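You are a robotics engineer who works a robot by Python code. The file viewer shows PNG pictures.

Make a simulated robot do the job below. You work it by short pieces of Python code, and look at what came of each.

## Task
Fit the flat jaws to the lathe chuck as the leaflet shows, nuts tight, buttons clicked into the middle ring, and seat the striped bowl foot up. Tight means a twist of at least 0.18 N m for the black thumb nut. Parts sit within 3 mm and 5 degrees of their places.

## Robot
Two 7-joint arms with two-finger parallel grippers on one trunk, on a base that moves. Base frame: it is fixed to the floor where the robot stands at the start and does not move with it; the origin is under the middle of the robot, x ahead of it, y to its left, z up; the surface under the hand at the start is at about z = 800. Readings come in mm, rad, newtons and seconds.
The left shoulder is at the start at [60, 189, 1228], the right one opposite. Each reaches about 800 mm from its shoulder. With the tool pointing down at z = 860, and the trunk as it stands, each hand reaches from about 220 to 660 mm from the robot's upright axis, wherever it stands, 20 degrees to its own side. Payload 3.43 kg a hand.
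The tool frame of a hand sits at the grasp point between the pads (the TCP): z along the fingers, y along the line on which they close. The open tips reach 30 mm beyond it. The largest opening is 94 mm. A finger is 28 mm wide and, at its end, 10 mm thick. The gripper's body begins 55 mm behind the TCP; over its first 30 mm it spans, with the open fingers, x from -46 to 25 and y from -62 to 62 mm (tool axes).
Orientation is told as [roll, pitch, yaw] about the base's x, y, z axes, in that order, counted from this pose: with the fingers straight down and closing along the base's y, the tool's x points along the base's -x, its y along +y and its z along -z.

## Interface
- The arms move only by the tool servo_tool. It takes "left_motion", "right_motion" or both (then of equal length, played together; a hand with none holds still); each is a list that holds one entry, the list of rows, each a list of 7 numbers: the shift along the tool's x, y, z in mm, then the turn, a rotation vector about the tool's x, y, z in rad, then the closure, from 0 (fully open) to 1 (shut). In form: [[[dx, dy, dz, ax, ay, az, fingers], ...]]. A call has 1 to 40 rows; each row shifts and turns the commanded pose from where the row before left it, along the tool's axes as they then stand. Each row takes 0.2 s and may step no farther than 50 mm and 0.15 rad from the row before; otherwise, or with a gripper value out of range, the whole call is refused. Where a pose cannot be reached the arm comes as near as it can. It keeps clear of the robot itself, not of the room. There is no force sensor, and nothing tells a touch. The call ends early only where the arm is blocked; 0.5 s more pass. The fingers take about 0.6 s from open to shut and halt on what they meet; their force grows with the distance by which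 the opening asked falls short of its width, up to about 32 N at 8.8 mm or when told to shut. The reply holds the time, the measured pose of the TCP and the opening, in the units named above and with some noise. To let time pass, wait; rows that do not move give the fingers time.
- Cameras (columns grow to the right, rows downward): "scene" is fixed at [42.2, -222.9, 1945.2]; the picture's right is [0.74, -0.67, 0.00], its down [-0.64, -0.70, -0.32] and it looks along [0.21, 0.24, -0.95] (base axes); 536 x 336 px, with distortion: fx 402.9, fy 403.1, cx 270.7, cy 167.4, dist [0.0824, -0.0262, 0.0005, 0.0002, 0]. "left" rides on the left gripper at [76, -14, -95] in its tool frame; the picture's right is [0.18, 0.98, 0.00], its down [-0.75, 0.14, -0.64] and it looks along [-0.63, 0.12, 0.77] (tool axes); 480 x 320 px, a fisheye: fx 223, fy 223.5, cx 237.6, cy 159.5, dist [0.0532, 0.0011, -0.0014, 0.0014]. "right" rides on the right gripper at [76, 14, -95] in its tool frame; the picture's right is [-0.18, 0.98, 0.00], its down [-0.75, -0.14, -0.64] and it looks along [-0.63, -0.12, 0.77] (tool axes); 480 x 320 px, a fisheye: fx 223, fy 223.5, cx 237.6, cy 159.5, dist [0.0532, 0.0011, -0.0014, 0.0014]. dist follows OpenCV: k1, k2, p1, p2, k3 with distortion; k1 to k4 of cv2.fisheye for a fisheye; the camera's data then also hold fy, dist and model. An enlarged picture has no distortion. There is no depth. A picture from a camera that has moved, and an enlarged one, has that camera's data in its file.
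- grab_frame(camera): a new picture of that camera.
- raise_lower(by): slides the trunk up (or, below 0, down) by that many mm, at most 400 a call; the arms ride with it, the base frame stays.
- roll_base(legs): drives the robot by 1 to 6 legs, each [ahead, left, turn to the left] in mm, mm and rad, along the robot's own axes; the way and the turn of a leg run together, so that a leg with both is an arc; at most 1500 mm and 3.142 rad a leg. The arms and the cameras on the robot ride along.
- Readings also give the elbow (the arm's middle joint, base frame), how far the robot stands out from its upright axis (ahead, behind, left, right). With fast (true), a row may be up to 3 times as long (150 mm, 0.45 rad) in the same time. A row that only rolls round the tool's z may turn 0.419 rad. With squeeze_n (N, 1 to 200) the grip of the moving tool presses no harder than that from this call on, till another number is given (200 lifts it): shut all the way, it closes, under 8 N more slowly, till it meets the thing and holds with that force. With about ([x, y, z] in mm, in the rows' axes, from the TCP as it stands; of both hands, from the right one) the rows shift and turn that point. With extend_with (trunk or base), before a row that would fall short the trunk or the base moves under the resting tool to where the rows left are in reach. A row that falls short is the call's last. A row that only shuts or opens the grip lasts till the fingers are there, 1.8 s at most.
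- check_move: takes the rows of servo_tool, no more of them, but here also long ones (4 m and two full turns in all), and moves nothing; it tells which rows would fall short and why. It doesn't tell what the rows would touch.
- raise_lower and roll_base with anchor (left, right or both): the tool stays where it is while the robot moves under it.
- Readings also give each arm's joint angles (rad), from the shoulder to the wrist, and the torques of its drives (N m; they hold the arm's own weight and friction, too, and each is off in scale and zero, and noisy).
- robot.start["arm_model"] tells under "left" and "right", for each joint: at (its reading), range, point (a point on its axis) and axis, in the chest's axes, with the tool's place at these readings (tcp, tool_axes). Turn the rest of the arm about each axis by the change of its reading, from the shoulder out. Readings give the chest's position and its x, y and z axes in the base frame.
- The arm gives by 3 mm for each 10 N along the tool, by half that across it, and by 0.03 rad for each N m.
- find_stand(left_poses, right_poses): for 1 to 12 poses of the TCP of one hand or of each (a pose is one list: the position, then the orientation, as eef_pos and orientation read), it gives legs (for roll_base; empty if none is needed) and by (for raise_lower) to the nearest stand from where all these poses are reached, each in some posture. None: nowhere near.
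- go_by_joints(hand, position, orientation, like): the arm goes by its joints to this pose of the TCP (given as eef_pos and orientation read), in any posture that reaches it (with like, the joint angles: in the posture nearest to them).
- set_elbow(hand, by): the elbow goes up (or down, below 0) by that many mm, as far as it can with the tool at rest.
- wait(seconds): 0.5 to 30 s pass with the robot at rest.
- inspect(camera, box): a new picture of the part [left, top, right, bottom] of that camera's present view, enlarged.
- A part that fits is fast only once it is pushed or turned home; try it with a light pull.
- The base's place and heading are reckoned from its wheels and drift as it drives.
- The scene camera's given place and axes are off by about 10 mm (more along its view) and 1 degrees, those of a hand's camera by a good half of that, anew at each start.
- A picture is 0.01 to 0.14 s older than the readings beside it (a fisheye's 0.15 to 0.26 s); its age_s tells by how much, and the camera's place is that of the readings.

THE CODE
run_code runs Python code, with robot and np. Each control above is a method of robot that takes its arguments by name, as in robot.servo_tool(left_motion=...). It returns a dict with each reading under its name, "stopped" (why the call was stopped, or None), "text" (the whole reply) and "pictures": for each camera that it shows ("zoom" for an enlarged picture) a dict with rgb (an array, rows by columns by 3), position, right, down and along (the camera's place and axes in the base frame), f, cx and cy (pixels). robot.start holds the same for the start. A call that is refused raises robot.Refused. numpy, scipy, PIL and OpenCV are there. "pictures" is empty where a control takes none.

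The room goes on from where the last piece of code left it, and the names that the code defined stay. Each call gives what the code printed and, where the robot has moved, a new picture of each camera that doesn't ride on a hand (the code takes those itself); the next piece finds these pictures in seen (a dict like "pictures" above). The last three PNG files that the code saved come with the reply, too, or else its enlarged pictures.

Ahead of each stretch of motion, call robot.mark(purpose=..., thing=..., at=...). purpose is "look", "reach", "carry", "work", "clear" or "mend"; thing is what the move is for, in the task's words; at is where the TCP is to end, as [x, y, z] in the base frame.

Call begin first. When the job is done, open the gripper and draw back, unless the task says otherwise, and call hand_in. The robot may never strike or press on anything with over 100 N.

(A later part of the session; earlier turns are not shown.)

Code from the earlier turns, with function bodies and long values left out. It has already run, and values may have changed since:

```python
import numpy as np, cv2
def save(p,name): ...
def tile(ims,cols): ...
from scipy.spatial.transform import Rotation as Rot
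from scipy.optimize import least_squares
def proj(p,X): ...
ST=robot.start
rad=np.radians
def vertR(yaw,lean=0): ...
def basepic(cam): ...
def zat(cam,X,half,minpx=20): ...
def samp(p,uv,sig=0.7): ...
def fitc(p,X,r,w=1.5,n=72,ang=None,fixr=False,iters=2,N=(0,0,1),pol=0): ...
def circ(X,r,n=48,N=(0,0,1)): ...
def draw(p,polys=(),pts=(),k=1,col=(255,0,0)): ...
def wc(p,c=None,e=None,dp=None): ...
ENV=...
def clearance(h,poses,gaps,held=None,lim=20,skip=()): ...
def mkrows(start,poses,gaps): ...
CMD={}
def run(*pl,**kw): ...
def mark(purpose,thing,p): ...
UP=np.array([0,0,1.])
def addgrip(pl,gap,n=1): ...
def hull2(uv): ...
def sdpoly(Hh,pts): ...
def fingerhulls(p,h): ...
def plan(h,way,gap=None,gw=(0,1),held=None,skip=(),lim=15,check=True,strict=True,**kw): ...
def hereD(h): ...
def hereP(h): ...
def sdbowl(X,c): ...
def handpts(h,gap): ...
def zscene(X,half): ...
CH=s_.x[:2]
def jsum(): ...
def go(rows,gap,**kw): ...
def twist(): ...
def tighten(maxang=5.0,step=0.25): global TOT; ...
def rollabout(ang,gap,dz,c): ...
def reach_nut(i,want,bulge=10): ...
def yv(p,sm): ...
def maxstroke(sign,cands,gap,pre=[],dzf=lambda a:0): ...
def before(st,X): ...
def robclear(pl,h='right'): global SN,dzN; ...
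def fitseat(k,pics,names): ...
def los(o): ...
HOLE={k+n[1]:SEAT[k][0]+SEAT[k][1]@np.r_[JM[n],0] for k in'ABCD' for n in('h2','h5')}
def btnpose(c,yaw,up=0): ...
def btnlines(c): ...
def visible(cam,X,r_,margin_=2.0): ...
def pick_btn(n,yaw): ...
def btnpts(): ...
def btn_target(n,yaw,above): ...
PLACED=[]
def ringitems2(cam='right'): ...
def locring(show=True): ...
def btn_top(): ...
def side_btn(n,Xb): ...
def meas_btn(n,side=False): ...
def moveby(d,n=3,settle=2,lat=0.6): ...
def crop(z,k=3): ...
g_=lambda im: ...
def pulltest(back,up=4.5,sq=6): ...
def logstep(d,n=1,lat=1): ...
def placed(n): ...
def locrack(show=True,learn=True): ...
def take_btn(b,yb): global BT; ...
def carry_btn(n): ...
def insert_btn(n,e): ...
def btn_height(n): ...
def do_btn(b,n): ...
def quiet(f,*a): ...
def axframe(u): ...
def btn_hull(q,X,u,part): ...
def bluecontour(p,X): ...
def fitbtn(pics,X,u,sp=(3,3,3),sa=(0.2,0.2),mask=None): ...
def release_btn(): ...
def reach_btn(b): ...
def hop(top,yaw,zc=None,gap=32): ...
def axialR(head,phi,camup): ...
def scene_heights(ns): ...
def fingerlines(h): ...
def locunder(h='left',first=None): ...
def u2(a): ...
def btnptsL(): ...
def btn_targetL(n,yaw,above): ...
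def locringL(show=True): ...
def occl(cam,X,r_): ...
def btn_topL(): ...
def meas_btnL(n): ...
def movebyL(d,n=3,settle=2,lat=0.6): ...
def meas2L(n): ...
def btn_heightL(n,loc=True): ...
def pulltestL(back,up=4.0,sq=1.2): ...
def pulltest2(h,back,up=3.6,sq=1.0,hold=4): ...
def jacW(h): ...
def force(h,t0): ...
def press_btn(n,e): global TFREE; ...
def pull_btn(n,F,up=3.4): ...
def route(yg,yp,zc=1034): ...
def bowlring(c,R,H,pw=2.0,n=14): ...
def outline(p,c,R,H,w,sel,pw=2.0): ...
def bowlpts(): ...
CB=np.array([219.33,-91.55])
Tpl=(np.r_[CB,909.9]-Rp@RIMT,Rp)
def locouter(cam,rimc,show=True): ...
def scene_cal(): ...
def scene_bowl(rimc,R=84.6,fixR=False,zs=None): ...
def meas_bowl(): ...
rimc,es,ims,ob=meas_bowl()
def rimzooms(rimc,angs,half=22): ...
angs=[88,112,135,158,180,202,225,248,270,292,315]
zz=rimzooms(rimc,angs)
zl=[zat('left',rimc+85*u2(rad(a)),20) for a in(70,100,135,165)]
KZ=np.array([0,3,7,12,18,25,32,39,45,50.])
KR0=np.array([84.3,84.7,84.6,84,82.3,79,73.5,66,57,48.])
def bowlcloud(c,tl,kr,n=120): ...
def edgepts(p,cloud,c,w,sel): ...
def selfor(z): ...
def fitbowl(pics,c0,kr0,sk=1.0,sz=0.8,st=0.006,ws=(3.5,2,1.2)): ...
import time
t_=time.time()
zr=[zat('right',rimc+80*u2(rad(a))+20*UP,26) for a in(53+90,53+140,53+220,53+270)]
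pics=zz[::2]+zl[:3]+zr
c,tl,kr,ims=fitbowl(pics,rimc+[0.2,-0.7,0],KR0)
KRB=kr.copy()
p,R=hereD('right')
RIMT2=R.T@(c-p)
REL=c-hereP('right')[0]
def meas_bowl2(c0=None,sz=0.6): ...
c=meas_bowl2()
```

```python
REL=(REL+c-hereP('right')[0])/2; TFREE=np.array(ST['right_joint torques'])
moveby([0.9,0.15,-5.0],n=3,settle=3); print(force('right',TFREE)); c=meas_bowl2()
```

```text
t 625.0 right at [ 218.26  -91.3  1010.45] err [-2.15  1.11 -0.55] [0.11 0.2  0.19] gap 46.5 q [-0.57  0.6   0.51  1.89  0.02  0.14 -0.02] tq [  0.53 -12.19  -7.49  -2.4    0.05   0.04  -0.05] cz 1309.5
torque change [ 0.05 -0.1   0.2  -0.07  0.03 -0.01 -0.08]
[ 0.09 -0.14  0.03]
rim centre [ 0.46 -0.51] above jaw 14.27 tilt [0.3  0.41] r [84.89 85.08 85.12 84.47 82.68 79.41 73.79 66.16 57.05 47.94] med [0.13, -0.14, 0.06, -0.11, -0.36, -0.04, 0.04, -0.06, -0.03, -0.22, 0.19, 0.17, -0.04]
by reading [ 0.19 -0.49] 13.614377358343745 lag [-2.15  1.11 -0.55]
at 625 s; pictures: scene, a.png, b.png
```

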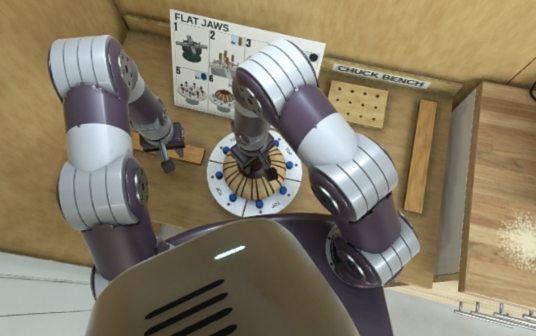

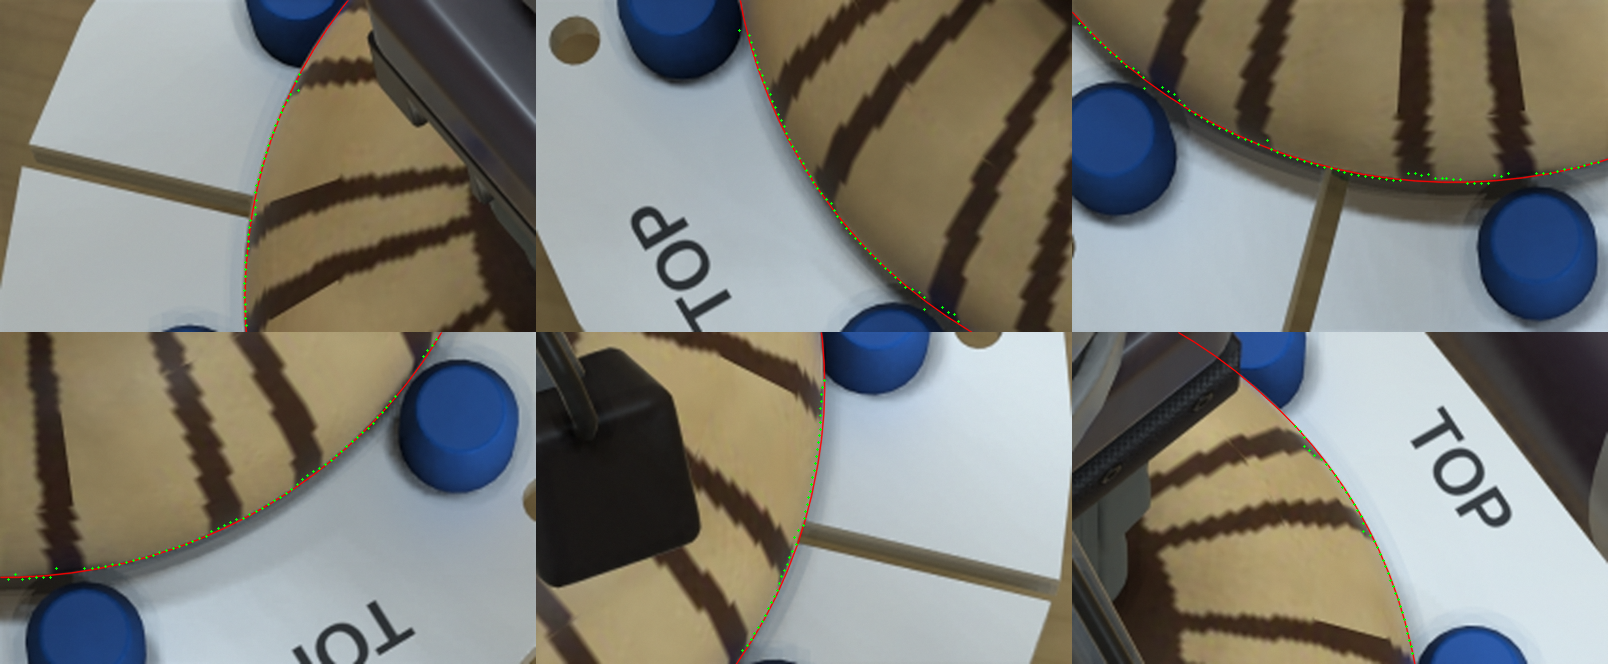

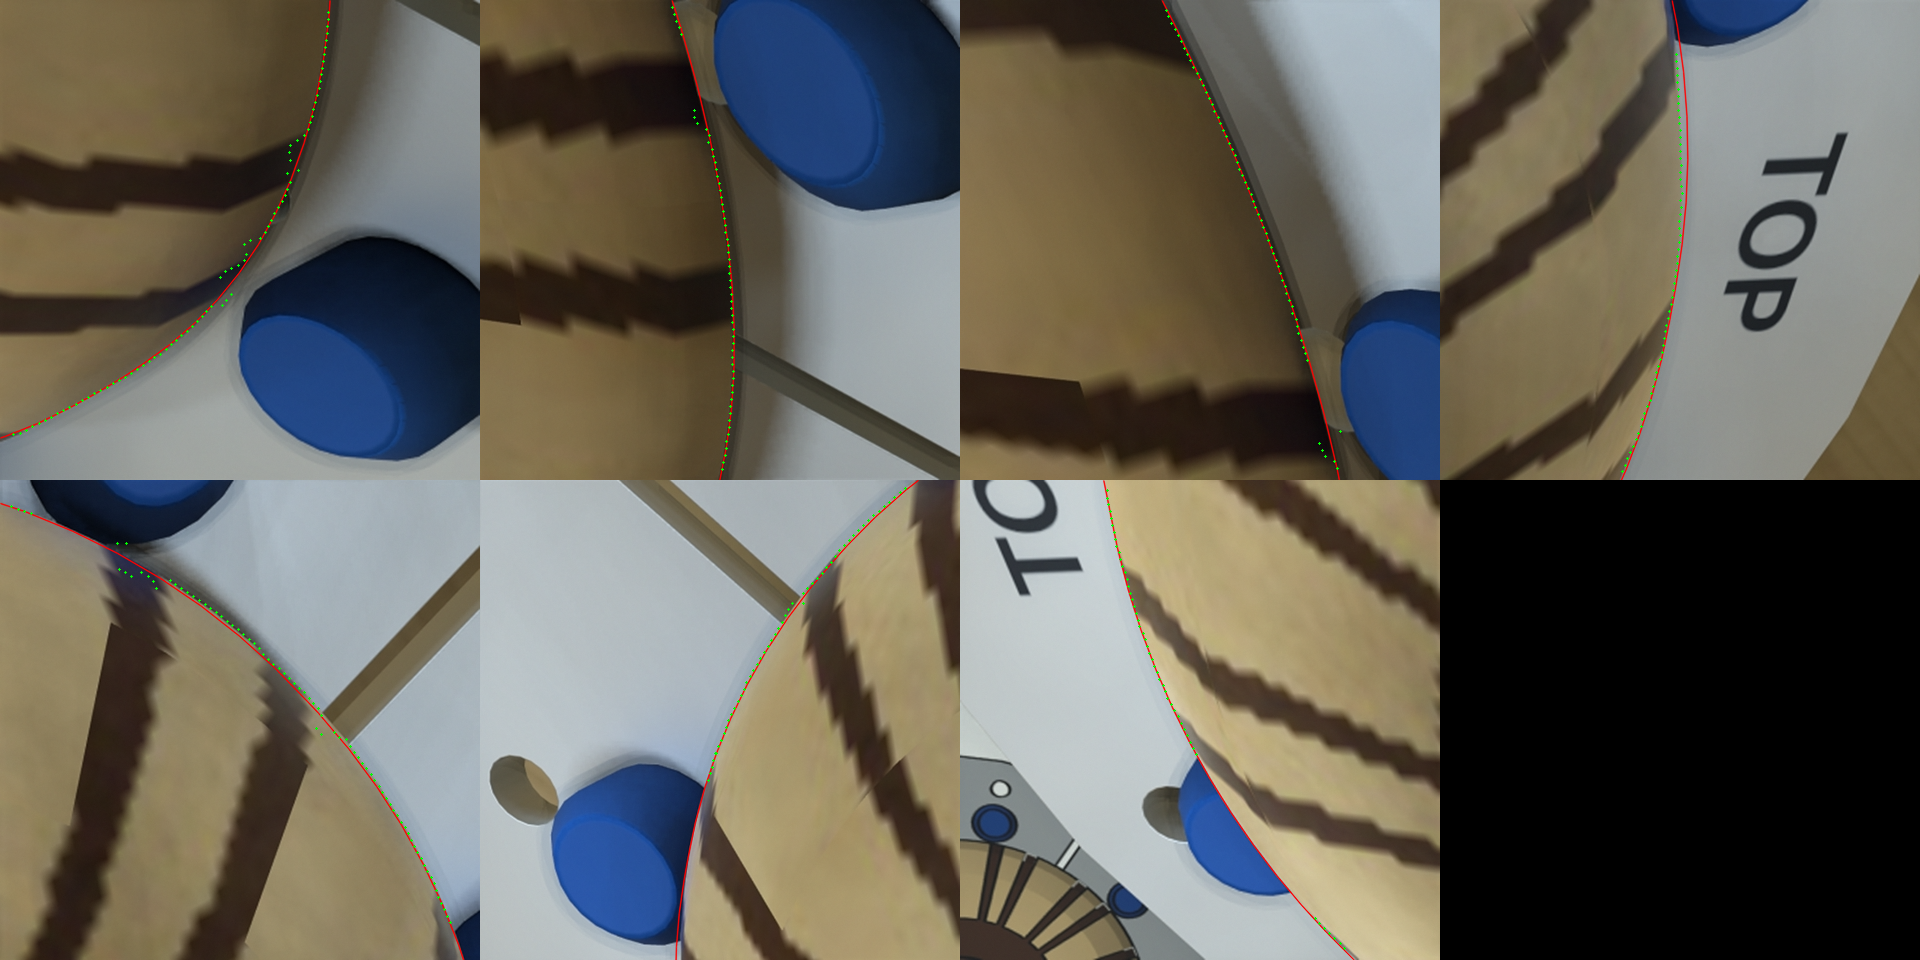

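```python
REL=(REL+c-hereP('right')[0])/2; TFREE=(TFREE+np.array(ST['right_joint torques']))/2; h0=c[2]-909.9
moveby([-0.35,0.4,-7.0],n=4,settle=0,lat=0.25); F=force('right',TFREE); print(F,hereP('right')[0]+REL-np.r_[CB,909.9])
assert np.linalg.norm(F)<5,F
moveby([0,0,7.0-h0-1.0],n=4,settle=3); print(force('right',TFREE)); c=meas_bowl2()
```

```text
t 626.1 right at [ 217.75  -91.21 1002.8 ] err [-2.31  0.79 -1.2 ] [0.   0.11 0.22] gap 46.5 q [-0.57  0.62  0.51  1.87  0.02  0.13 -0.02] tq [  0.47 -12.36  -7.51  -2.09   0.12  -0.03  -0.05] cz 1309.5
torque change [-0.06 -0.17 -0.02  0.31  0.07 -0.07  0.  ]
[-0.57 -0.58  1.43] [-0.18 -0.41  6.29]
t 627.6 right at [218.5  -90.49 995.96] err [-1.56  1.51  0.23] [0.   0.08 0.27] gap 46.5 q [-0.57  0.65  0.52  1.86  0.01  0.12 -0.02] tq [  0.89 -11.2   -6.55  -2.1   -0.19   0.12   0.07] cz 1309.5
torque change [ 0.42  1.16  0.96 -0.01 -0.31  0.15  0.12]
[ 0.74 -1.01 -2.91]
Traceback (most recent call last):
  File "code297", line 4, in <module>
    moveby([0,0,7.0-h0-1.0],n=4,settle=3); print(force('right',TFREE)); c=meas_bowl2()
                                                                          ~~~~~~~~~~^^
  File "code295", line 5, in meas_bowl2
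    locouter('right',c0,show=False); locouter('left',c0,show=False)
    ~~~~~~~~^^^^^^^^^^^^^^^^^^^^^^^
  File "code292", line 8, in locouter
    ob=localize(cam,items,sp=(1.5,0.002),w=2.8,show=False); ob=localize(cam,items,sp=(1.5,0.002),w=1.2,show=show,prior=DP[(cam,ST['time_s'])].copy()); return ob
  File "code56", line 6, in localize
    key=(cam,items[0][0]['t']); b=items[0][0]
             ~~~~~^^^
IndexError: list index out of range
at 628 s; pictures: scene
```

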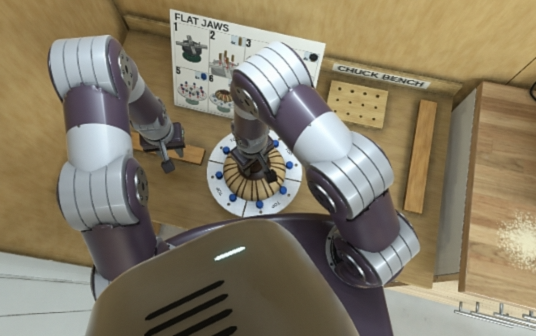

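```python
def meas_bowl3(c0,sz=0.8,angs=[88,135,180,225,270,315]):
    locouter('left',c0,show=True)
    pics=rimzooms(c0,angs)+[zat('left',c0+85*u2(rad(a)),20) for a in(70,100,135)]
    c,tl,kr,ims=fitbowl(pics,c0,KRB,sk=0.05,sz=sz,ws=(2.5,1.2)); save(tile(ims[:6],3),'a.png'); save(tile([z['rgb'] for z in pics[-3:]],3),'b.png'); return c
c0=hereP('right')[0]+REL; print(c0-np.r_[CB,909.9]); c=meas_bowl3(c0)
```

```text
[ 0.56  0.31 -0.55]
left loc n=3 [-0.02 -0.04 -0.11] [ 0.   -0.07  0.06] maxres 0.3 r [4.35 4.32 4.29] true-cmd [-1.32 -0.9  -0.99]
rim centre [0.3  0.01] above jaw -0.38 tilt [0.18 0.18] r [84.87 85.06 85.09 84.44 82.67 79.41 73.8  66.16 57.05 47.95] med [-0.11, -0.15, 0.25, -0.11, -0.19, -0.11, -0.01, -0.05, 0.01]
at 628 s; pictures: a.png, b.png
```

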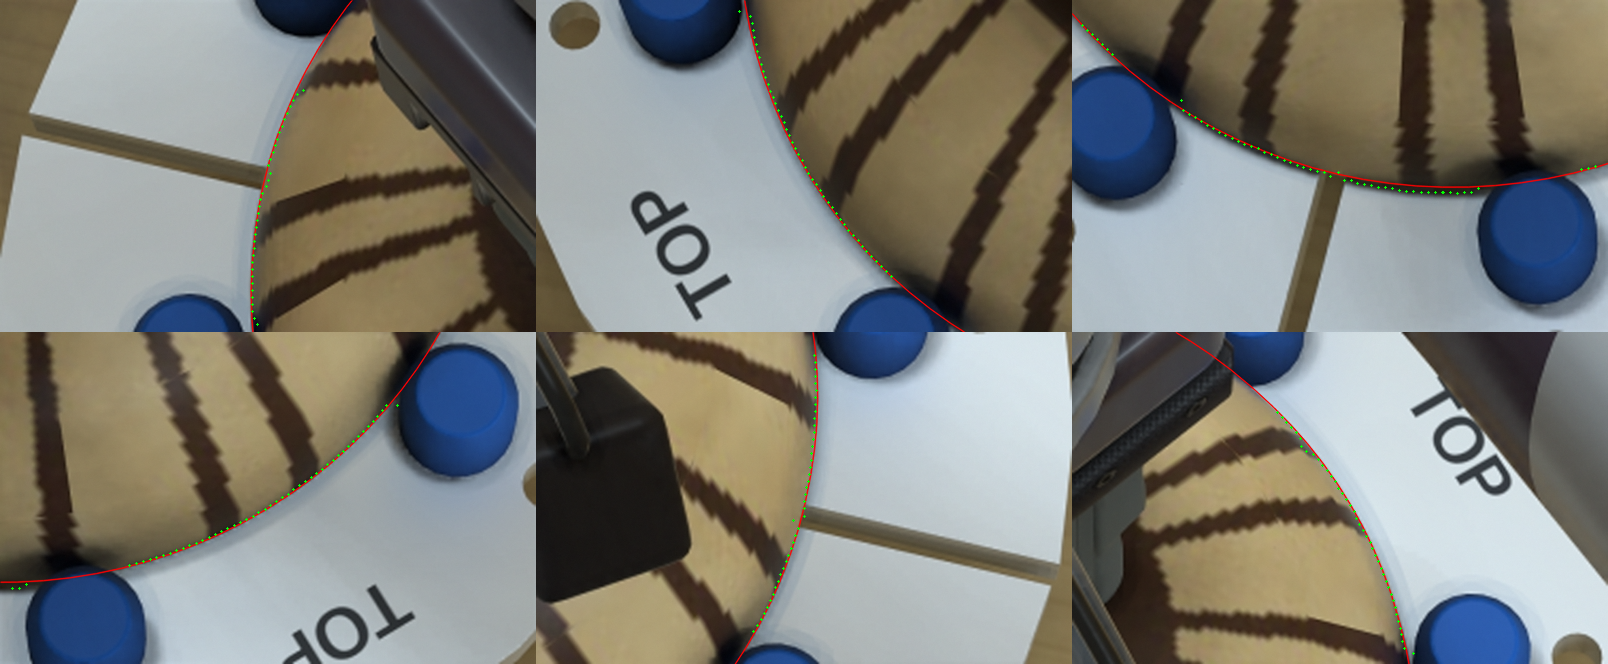

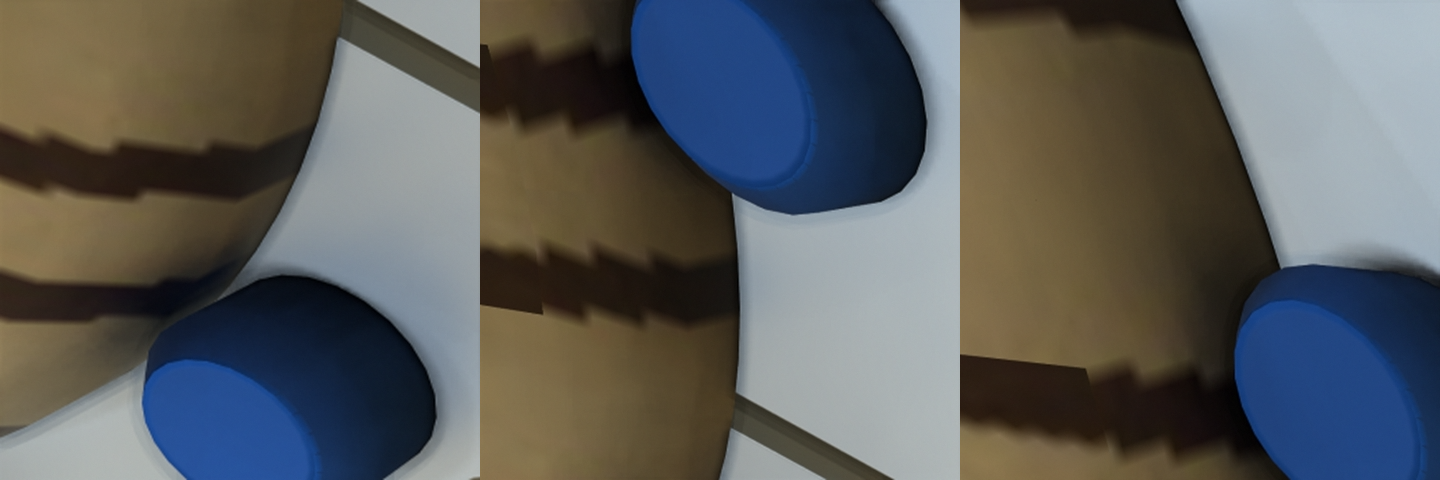

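```python
z0=hereP('right')[0][2]; mark('work','striped bowl',CMD['right'][0])
moveby([0,0,-2.2],n=2,settle=1); print('sank',z0-hereP('right')[0][2],force('right',TFREE))
assert z0-hereP('right')[0][2]<1.2
p,R=CMD['right']; Tend=(np.array([300,-290,1060.]),vertR(rad(15)))
mark('clear','striped bowl',Tend[0])
pl=dict(h='right',rows=mkrows((p,R),[(p+2.2*UP,R)],0),end=(p+2.2*UP,R),gap=0); addgrip(pl,66,1); run(pl,squeeze_n=200)
print(ST['right_finger_gap'])
```

```text
t 628.3 right at [217.61 -90.18 995.66] err [-2.45  1.83  2.13] [ 0.21 -0.03  0.26] gap 46.5 q [-0.57  0.65  0.52  1.86  0.01  0.11 -0.01] tq [ 0.12 -7.41 -4.77 -1.09  0.29  0.04 -0.13] cz 1309.7
torque change [-0.77  3.79  1.78  1.01  0.48 -0.08 -0.2 ]
sank 0.2996920422921221 [ -1.13   0.47 -13.62]
t 629.0 right at [217.87 -90.38 994.21] err [-2.19  1.63 -1.52] [ 0.15 -0.09  0.25] gap 66.1 q [-0.57  0.65  0.52  1.86  0.01  0.11 -0.01] tq [  0.55 -11.58  -7.04  -1.47   0.09  -0.02  -0.01] cz 1309.4
66.1
at 629 s; pictures: scene
```

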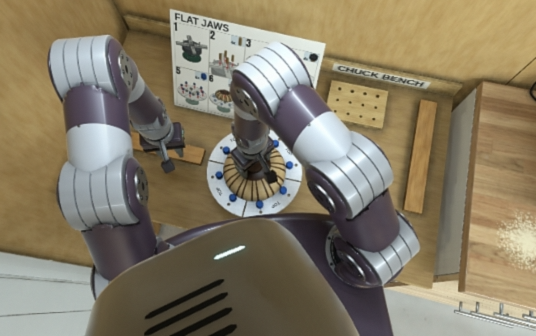

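```python
ENV['bowl']=lambda X:sdbowl(X,np.r_[CB,909.9])
p0,R0_=CMD['right']; Tend=(np.array([310,-315,1040.]),vertR(rad(25)))
way=[(p0+28*UP,R0_,8,110),(p0+[8,-20,46],R0_,14,170),(*Tend,0)]
pl=plan('right',way,gap=66,lim=20,w=0.7,v=220); assert min(robclear(pl))>8
assert all(94*(1-r[6])>65.5 for r in pl['rows'])
cl_=clearance('right',pl['poses'][1:],66,lim=20); print(cl_); assert all(v[0]>6 for v in cl_.values())
mark('clear','striped bowl',Tend[0]); addgrip(pl,66,3); run(pl)
ims=scene_heights(PLACED); save(tile(ims,4),'a.png')
save(tile([zscene(np.r_[CB,930],135)['rgb'],cv2.resize(basepic('right')['rgb'],(720,480))],2),'b.png')
```

```text
right 9 rows; clearance {('finger', 'bowl'): (8.6, 0)}
{('finger', 'bowl'): (16.3, 0)}
t 632.1 right at [ 310.83 -312.51 1035.86] err [ 0.83  2.49 -4.14] [0.24 0.36 0.36] gap 66.1 q [ 0.23  0.47  0.54  2.03  0.04  0.11 -0.36] tq [  0.57 -10.16  -6.62  -1.88   0.02  -0.03   0.02] cz 1309.3
{'C2': 0.42, 'B2': 0.37, 'B5': 0.19, 'D2': 1.09, 'C5': 0.6, 'D5': 1.43, 'A2': 0.91, 'A5': 0.7}
at 632 s; pictures: scene, b.png
```

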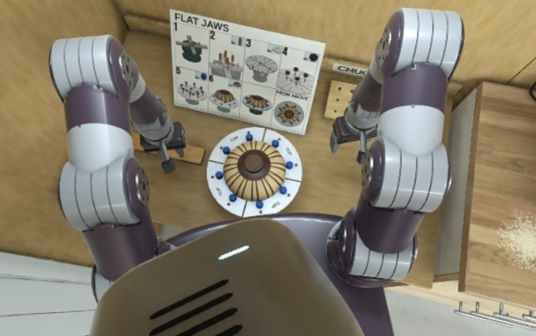

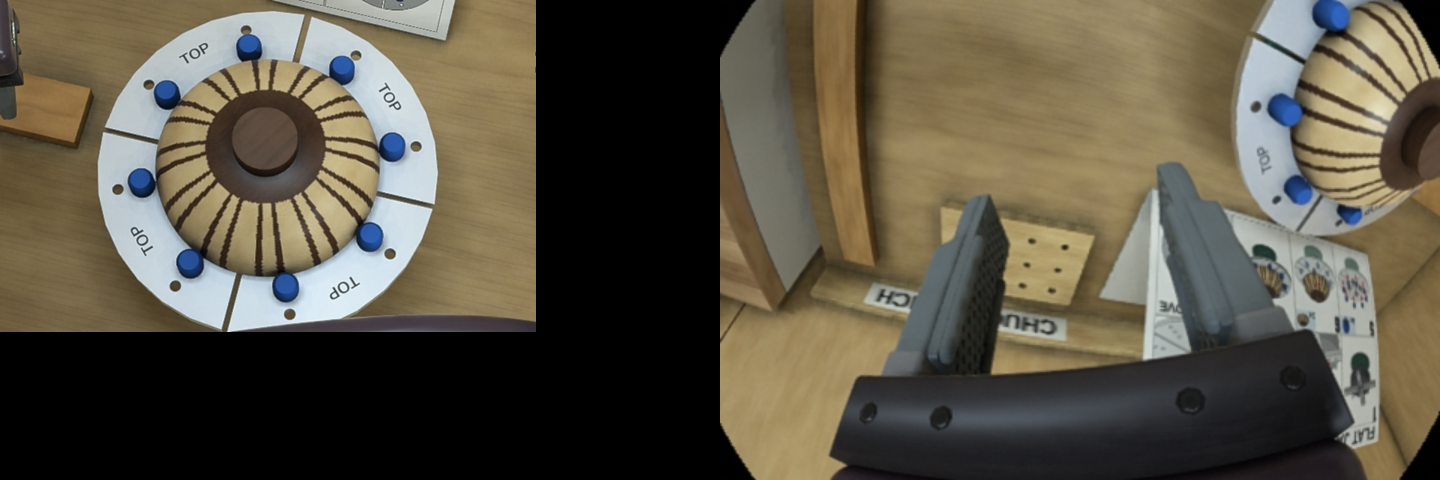

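```python
cS=np.r_[CB,909.9]; ims=[]
for n in PLACED:
    z=zscene(HOLE[n]+12*UP,16); o=wc(z)['position']; Xf,rr,rms,inl=fitc(z,HOLE[n]+17.6*UP,7.45,1.0,iters=3); d=Xf-o; t=((HOLE[n]-o)[:2]@d[:2])/(d[:2]@d[:2]); X=o+t*d
    print(n,'height by top face %.2f'%(X[2]-17.3-HOLE[n][2]),'lateral',(X-HOLE[n])[:2],'r %.2f inl %.2f'%(rr,inl)); ims.append(draw(z,[circ(Xf,rr)]))
save(tile(ims,4),'a.png')
locouter('left',cS); locouter('right',cS); ims=[]
for cam,n in[('left','C5'),('left','D2'),('left','D5'),('left','C2'),('right','B2'),('right','A5'),('right','A2'),('right','D5')]:
    z=zat(cam,HOLE[n]+8*UP,15); o=wc(z)['position']; Xf,rr,rms,inl=fitc(z,HOLE[n]+17.8*UP,7.45,1.5,iters=3); d=Xf-o; t=((HOLE[n]-o)[:2]@d[:2])/(d[:2]@d[:2]); X=o+t*d
    print(cam,n,'height %.2f'%(X[2]-17.3-HOLE[n][2]),'r %.2f inl %.2f'%(rr,inl)); ims.append(draw(z,[circ(HOLE[n],10),circ(HOLE[n]+17.5*UP,7.45)]))
save(tile(ims,4),'b.png')
```

```text
C2 height by top face 0.47 lateral [-0.    0.01] r 7.48 inl 0.85
B2 height by top face 0.43 lateral [ 0.01 -0.14] r 7.54 inl 0.99
B5 height by top face 0.26 lateral [ 0.02 -0.05] r 7.50 inl 1.00
D2 height by top face 1.24 lateral [-0.02  0.04] r 7.65 inl 0.81
C5 height by top face 1.86 lateral [ 0. -0.] r 7.79 inl 0.64
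D5 height by top face 1.09 lateral [ 0. -0.] r 7.62 inl 0.81
A2 height by top face 1.37 lateral [ 0.03 -0.14] r 7.68 inl 0.79
A5 height by top face 1.95 lateral [ 0.02 -0.33] r 7.87 inl 0.71
left loc n=3 [-0.   -0.04 -0.03] [0.01 0.01 0.14] maxres 0.4 r [4.35 4.32 4.28] true-cmd [-0.87 -1.63 -0.88]
right loc n=3 [-0.02 -0.01  0.04] [ 0.04 -0.05  0.12] maxres 0.3 r [4.28 4.32 4.27] true-cmd [ 1.63  0.77 -3.97]
left C5 height 0.70 r 7.50 inl 0.83
left D2 height 0.67 r 7.48 inl 0.92
left D5 height 0.73 r 7.44 inl 0.82
left C2 height 0.50 r 7.45 inl 1.00
right B2 height 0.43 r 7.74 inl 0.89
right A5 height 0.38 r 7.71 inl 0.85
right A2 height 0.63 r 7.54 inl 0.85
right D5 height 0.71 r 7.46 inl 0.82
at 632 s; pictures: b.png
```

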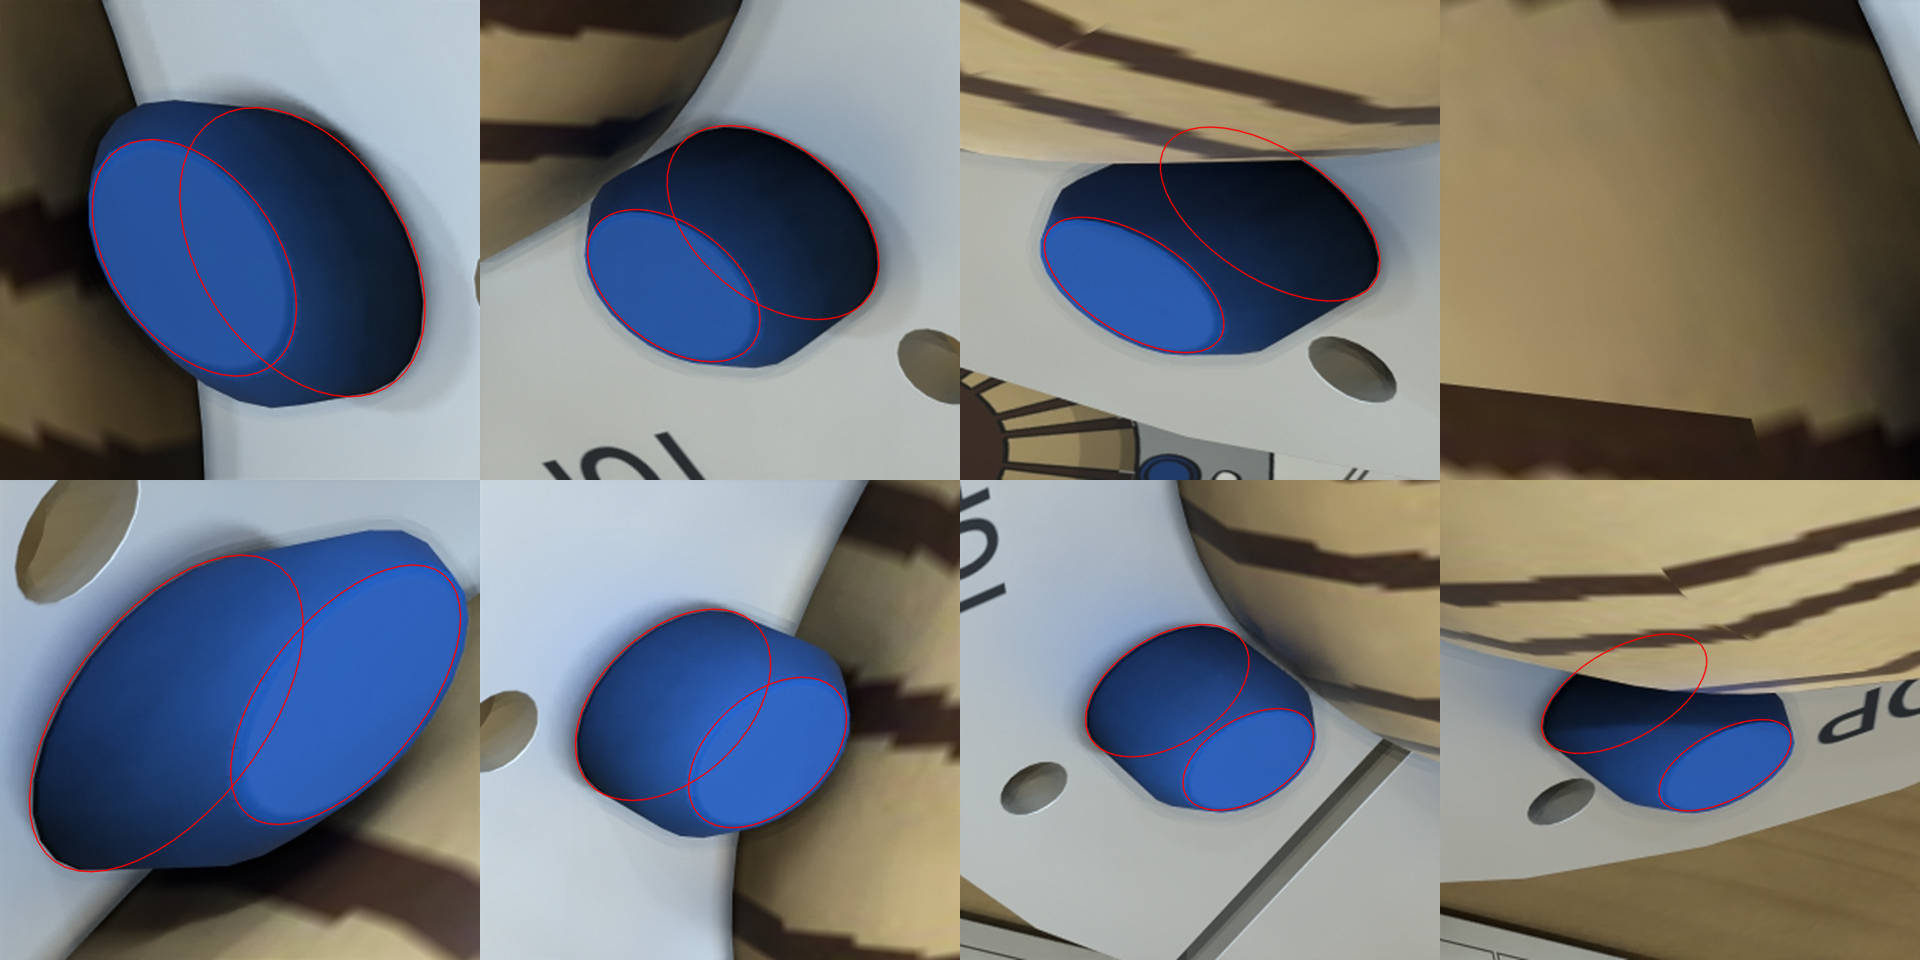

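```python
pics=rimzooms(cS,[0,45,90,135,180,225,270,315])+[zat('left',cS+85*u2(rad(a)),20) for a in(70,100,135)]+[zat('right',cS+85*u2(rad(a)),20) for a in(270,315)]
c,tl,kr,ims=fitbowl(pics,cS,KRB,sk=0.05,sz=0.8,ws=(2.5,1.2)); print('off the chuck axis',c[:2]-CH)
z=zscene(cS+70.7*UP,30); Xf,rr,rms,inl=fitc(z,cS+70.7*UP,24.15,2,iters=3); print('foot',Xf[:2]-CH,rr,inl)
r=robot.grab_frame(camera='scene')['pictures']['scene']['rgb']
lf=robot.inspect(camera='scene',box=[165,5,330,140])['pictures']['zoom']['rgb']
save(tile([cv2.resize(lf,None,fx=1.6,fy=1.6),cv2.resize(zscene(cS+20*UP,110)['rgb'],None,fx=1.6,fy=1.6),cv2.resize(robot.start['pictures']['scene']['rgb'],None,fx=1.6,fy=1.6),cv2.resize(r,None,fx=1.6,fy=1.6)],2),'a.png')
print(ST['left_finger_gap'],ST['right_finger_gap'],hereP('left')[0],hereP('right')[0])
```

```text
rim centre [-0.85 -0.49] above jaw 0.18 tilt [-0.29  0.74] r [84.85 85.05 85.09 84.44 82.66 79.4  73.79 66.16 57.05 47.95] med [-0.25, -0.26, -0.08, -0.37, 0.11, -0.29, -0.24, 0.0, 0.12, -0.09, -0.04, 0.02, -0.13]
off the chuck axis [-0.95 -0.39]
foot [-0.25 -0.14] 23.606719959898886 0.9027777777777778
32.6 66.1 [199.57 120.25 999.28] [ 310.83 -312.51 1035.86]
at 632 s; pictures: a.png
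```

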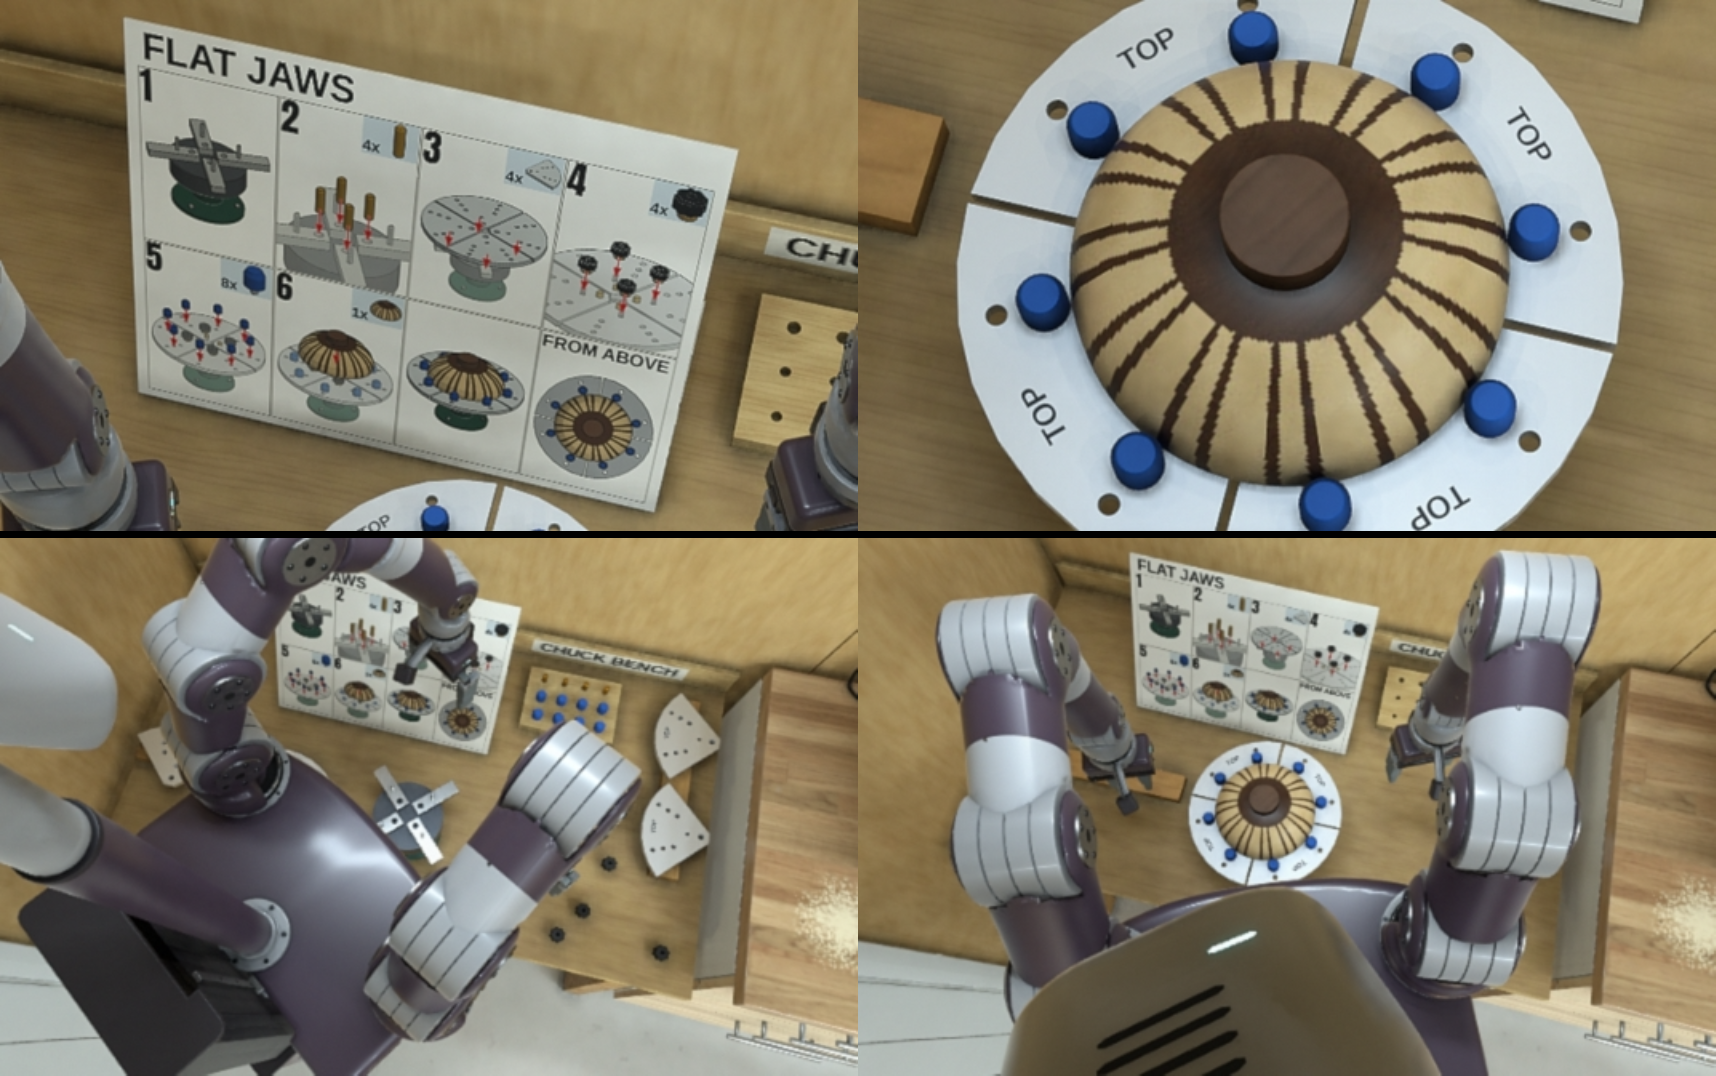

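Request:
hand_in()

```text
Handed in.
```

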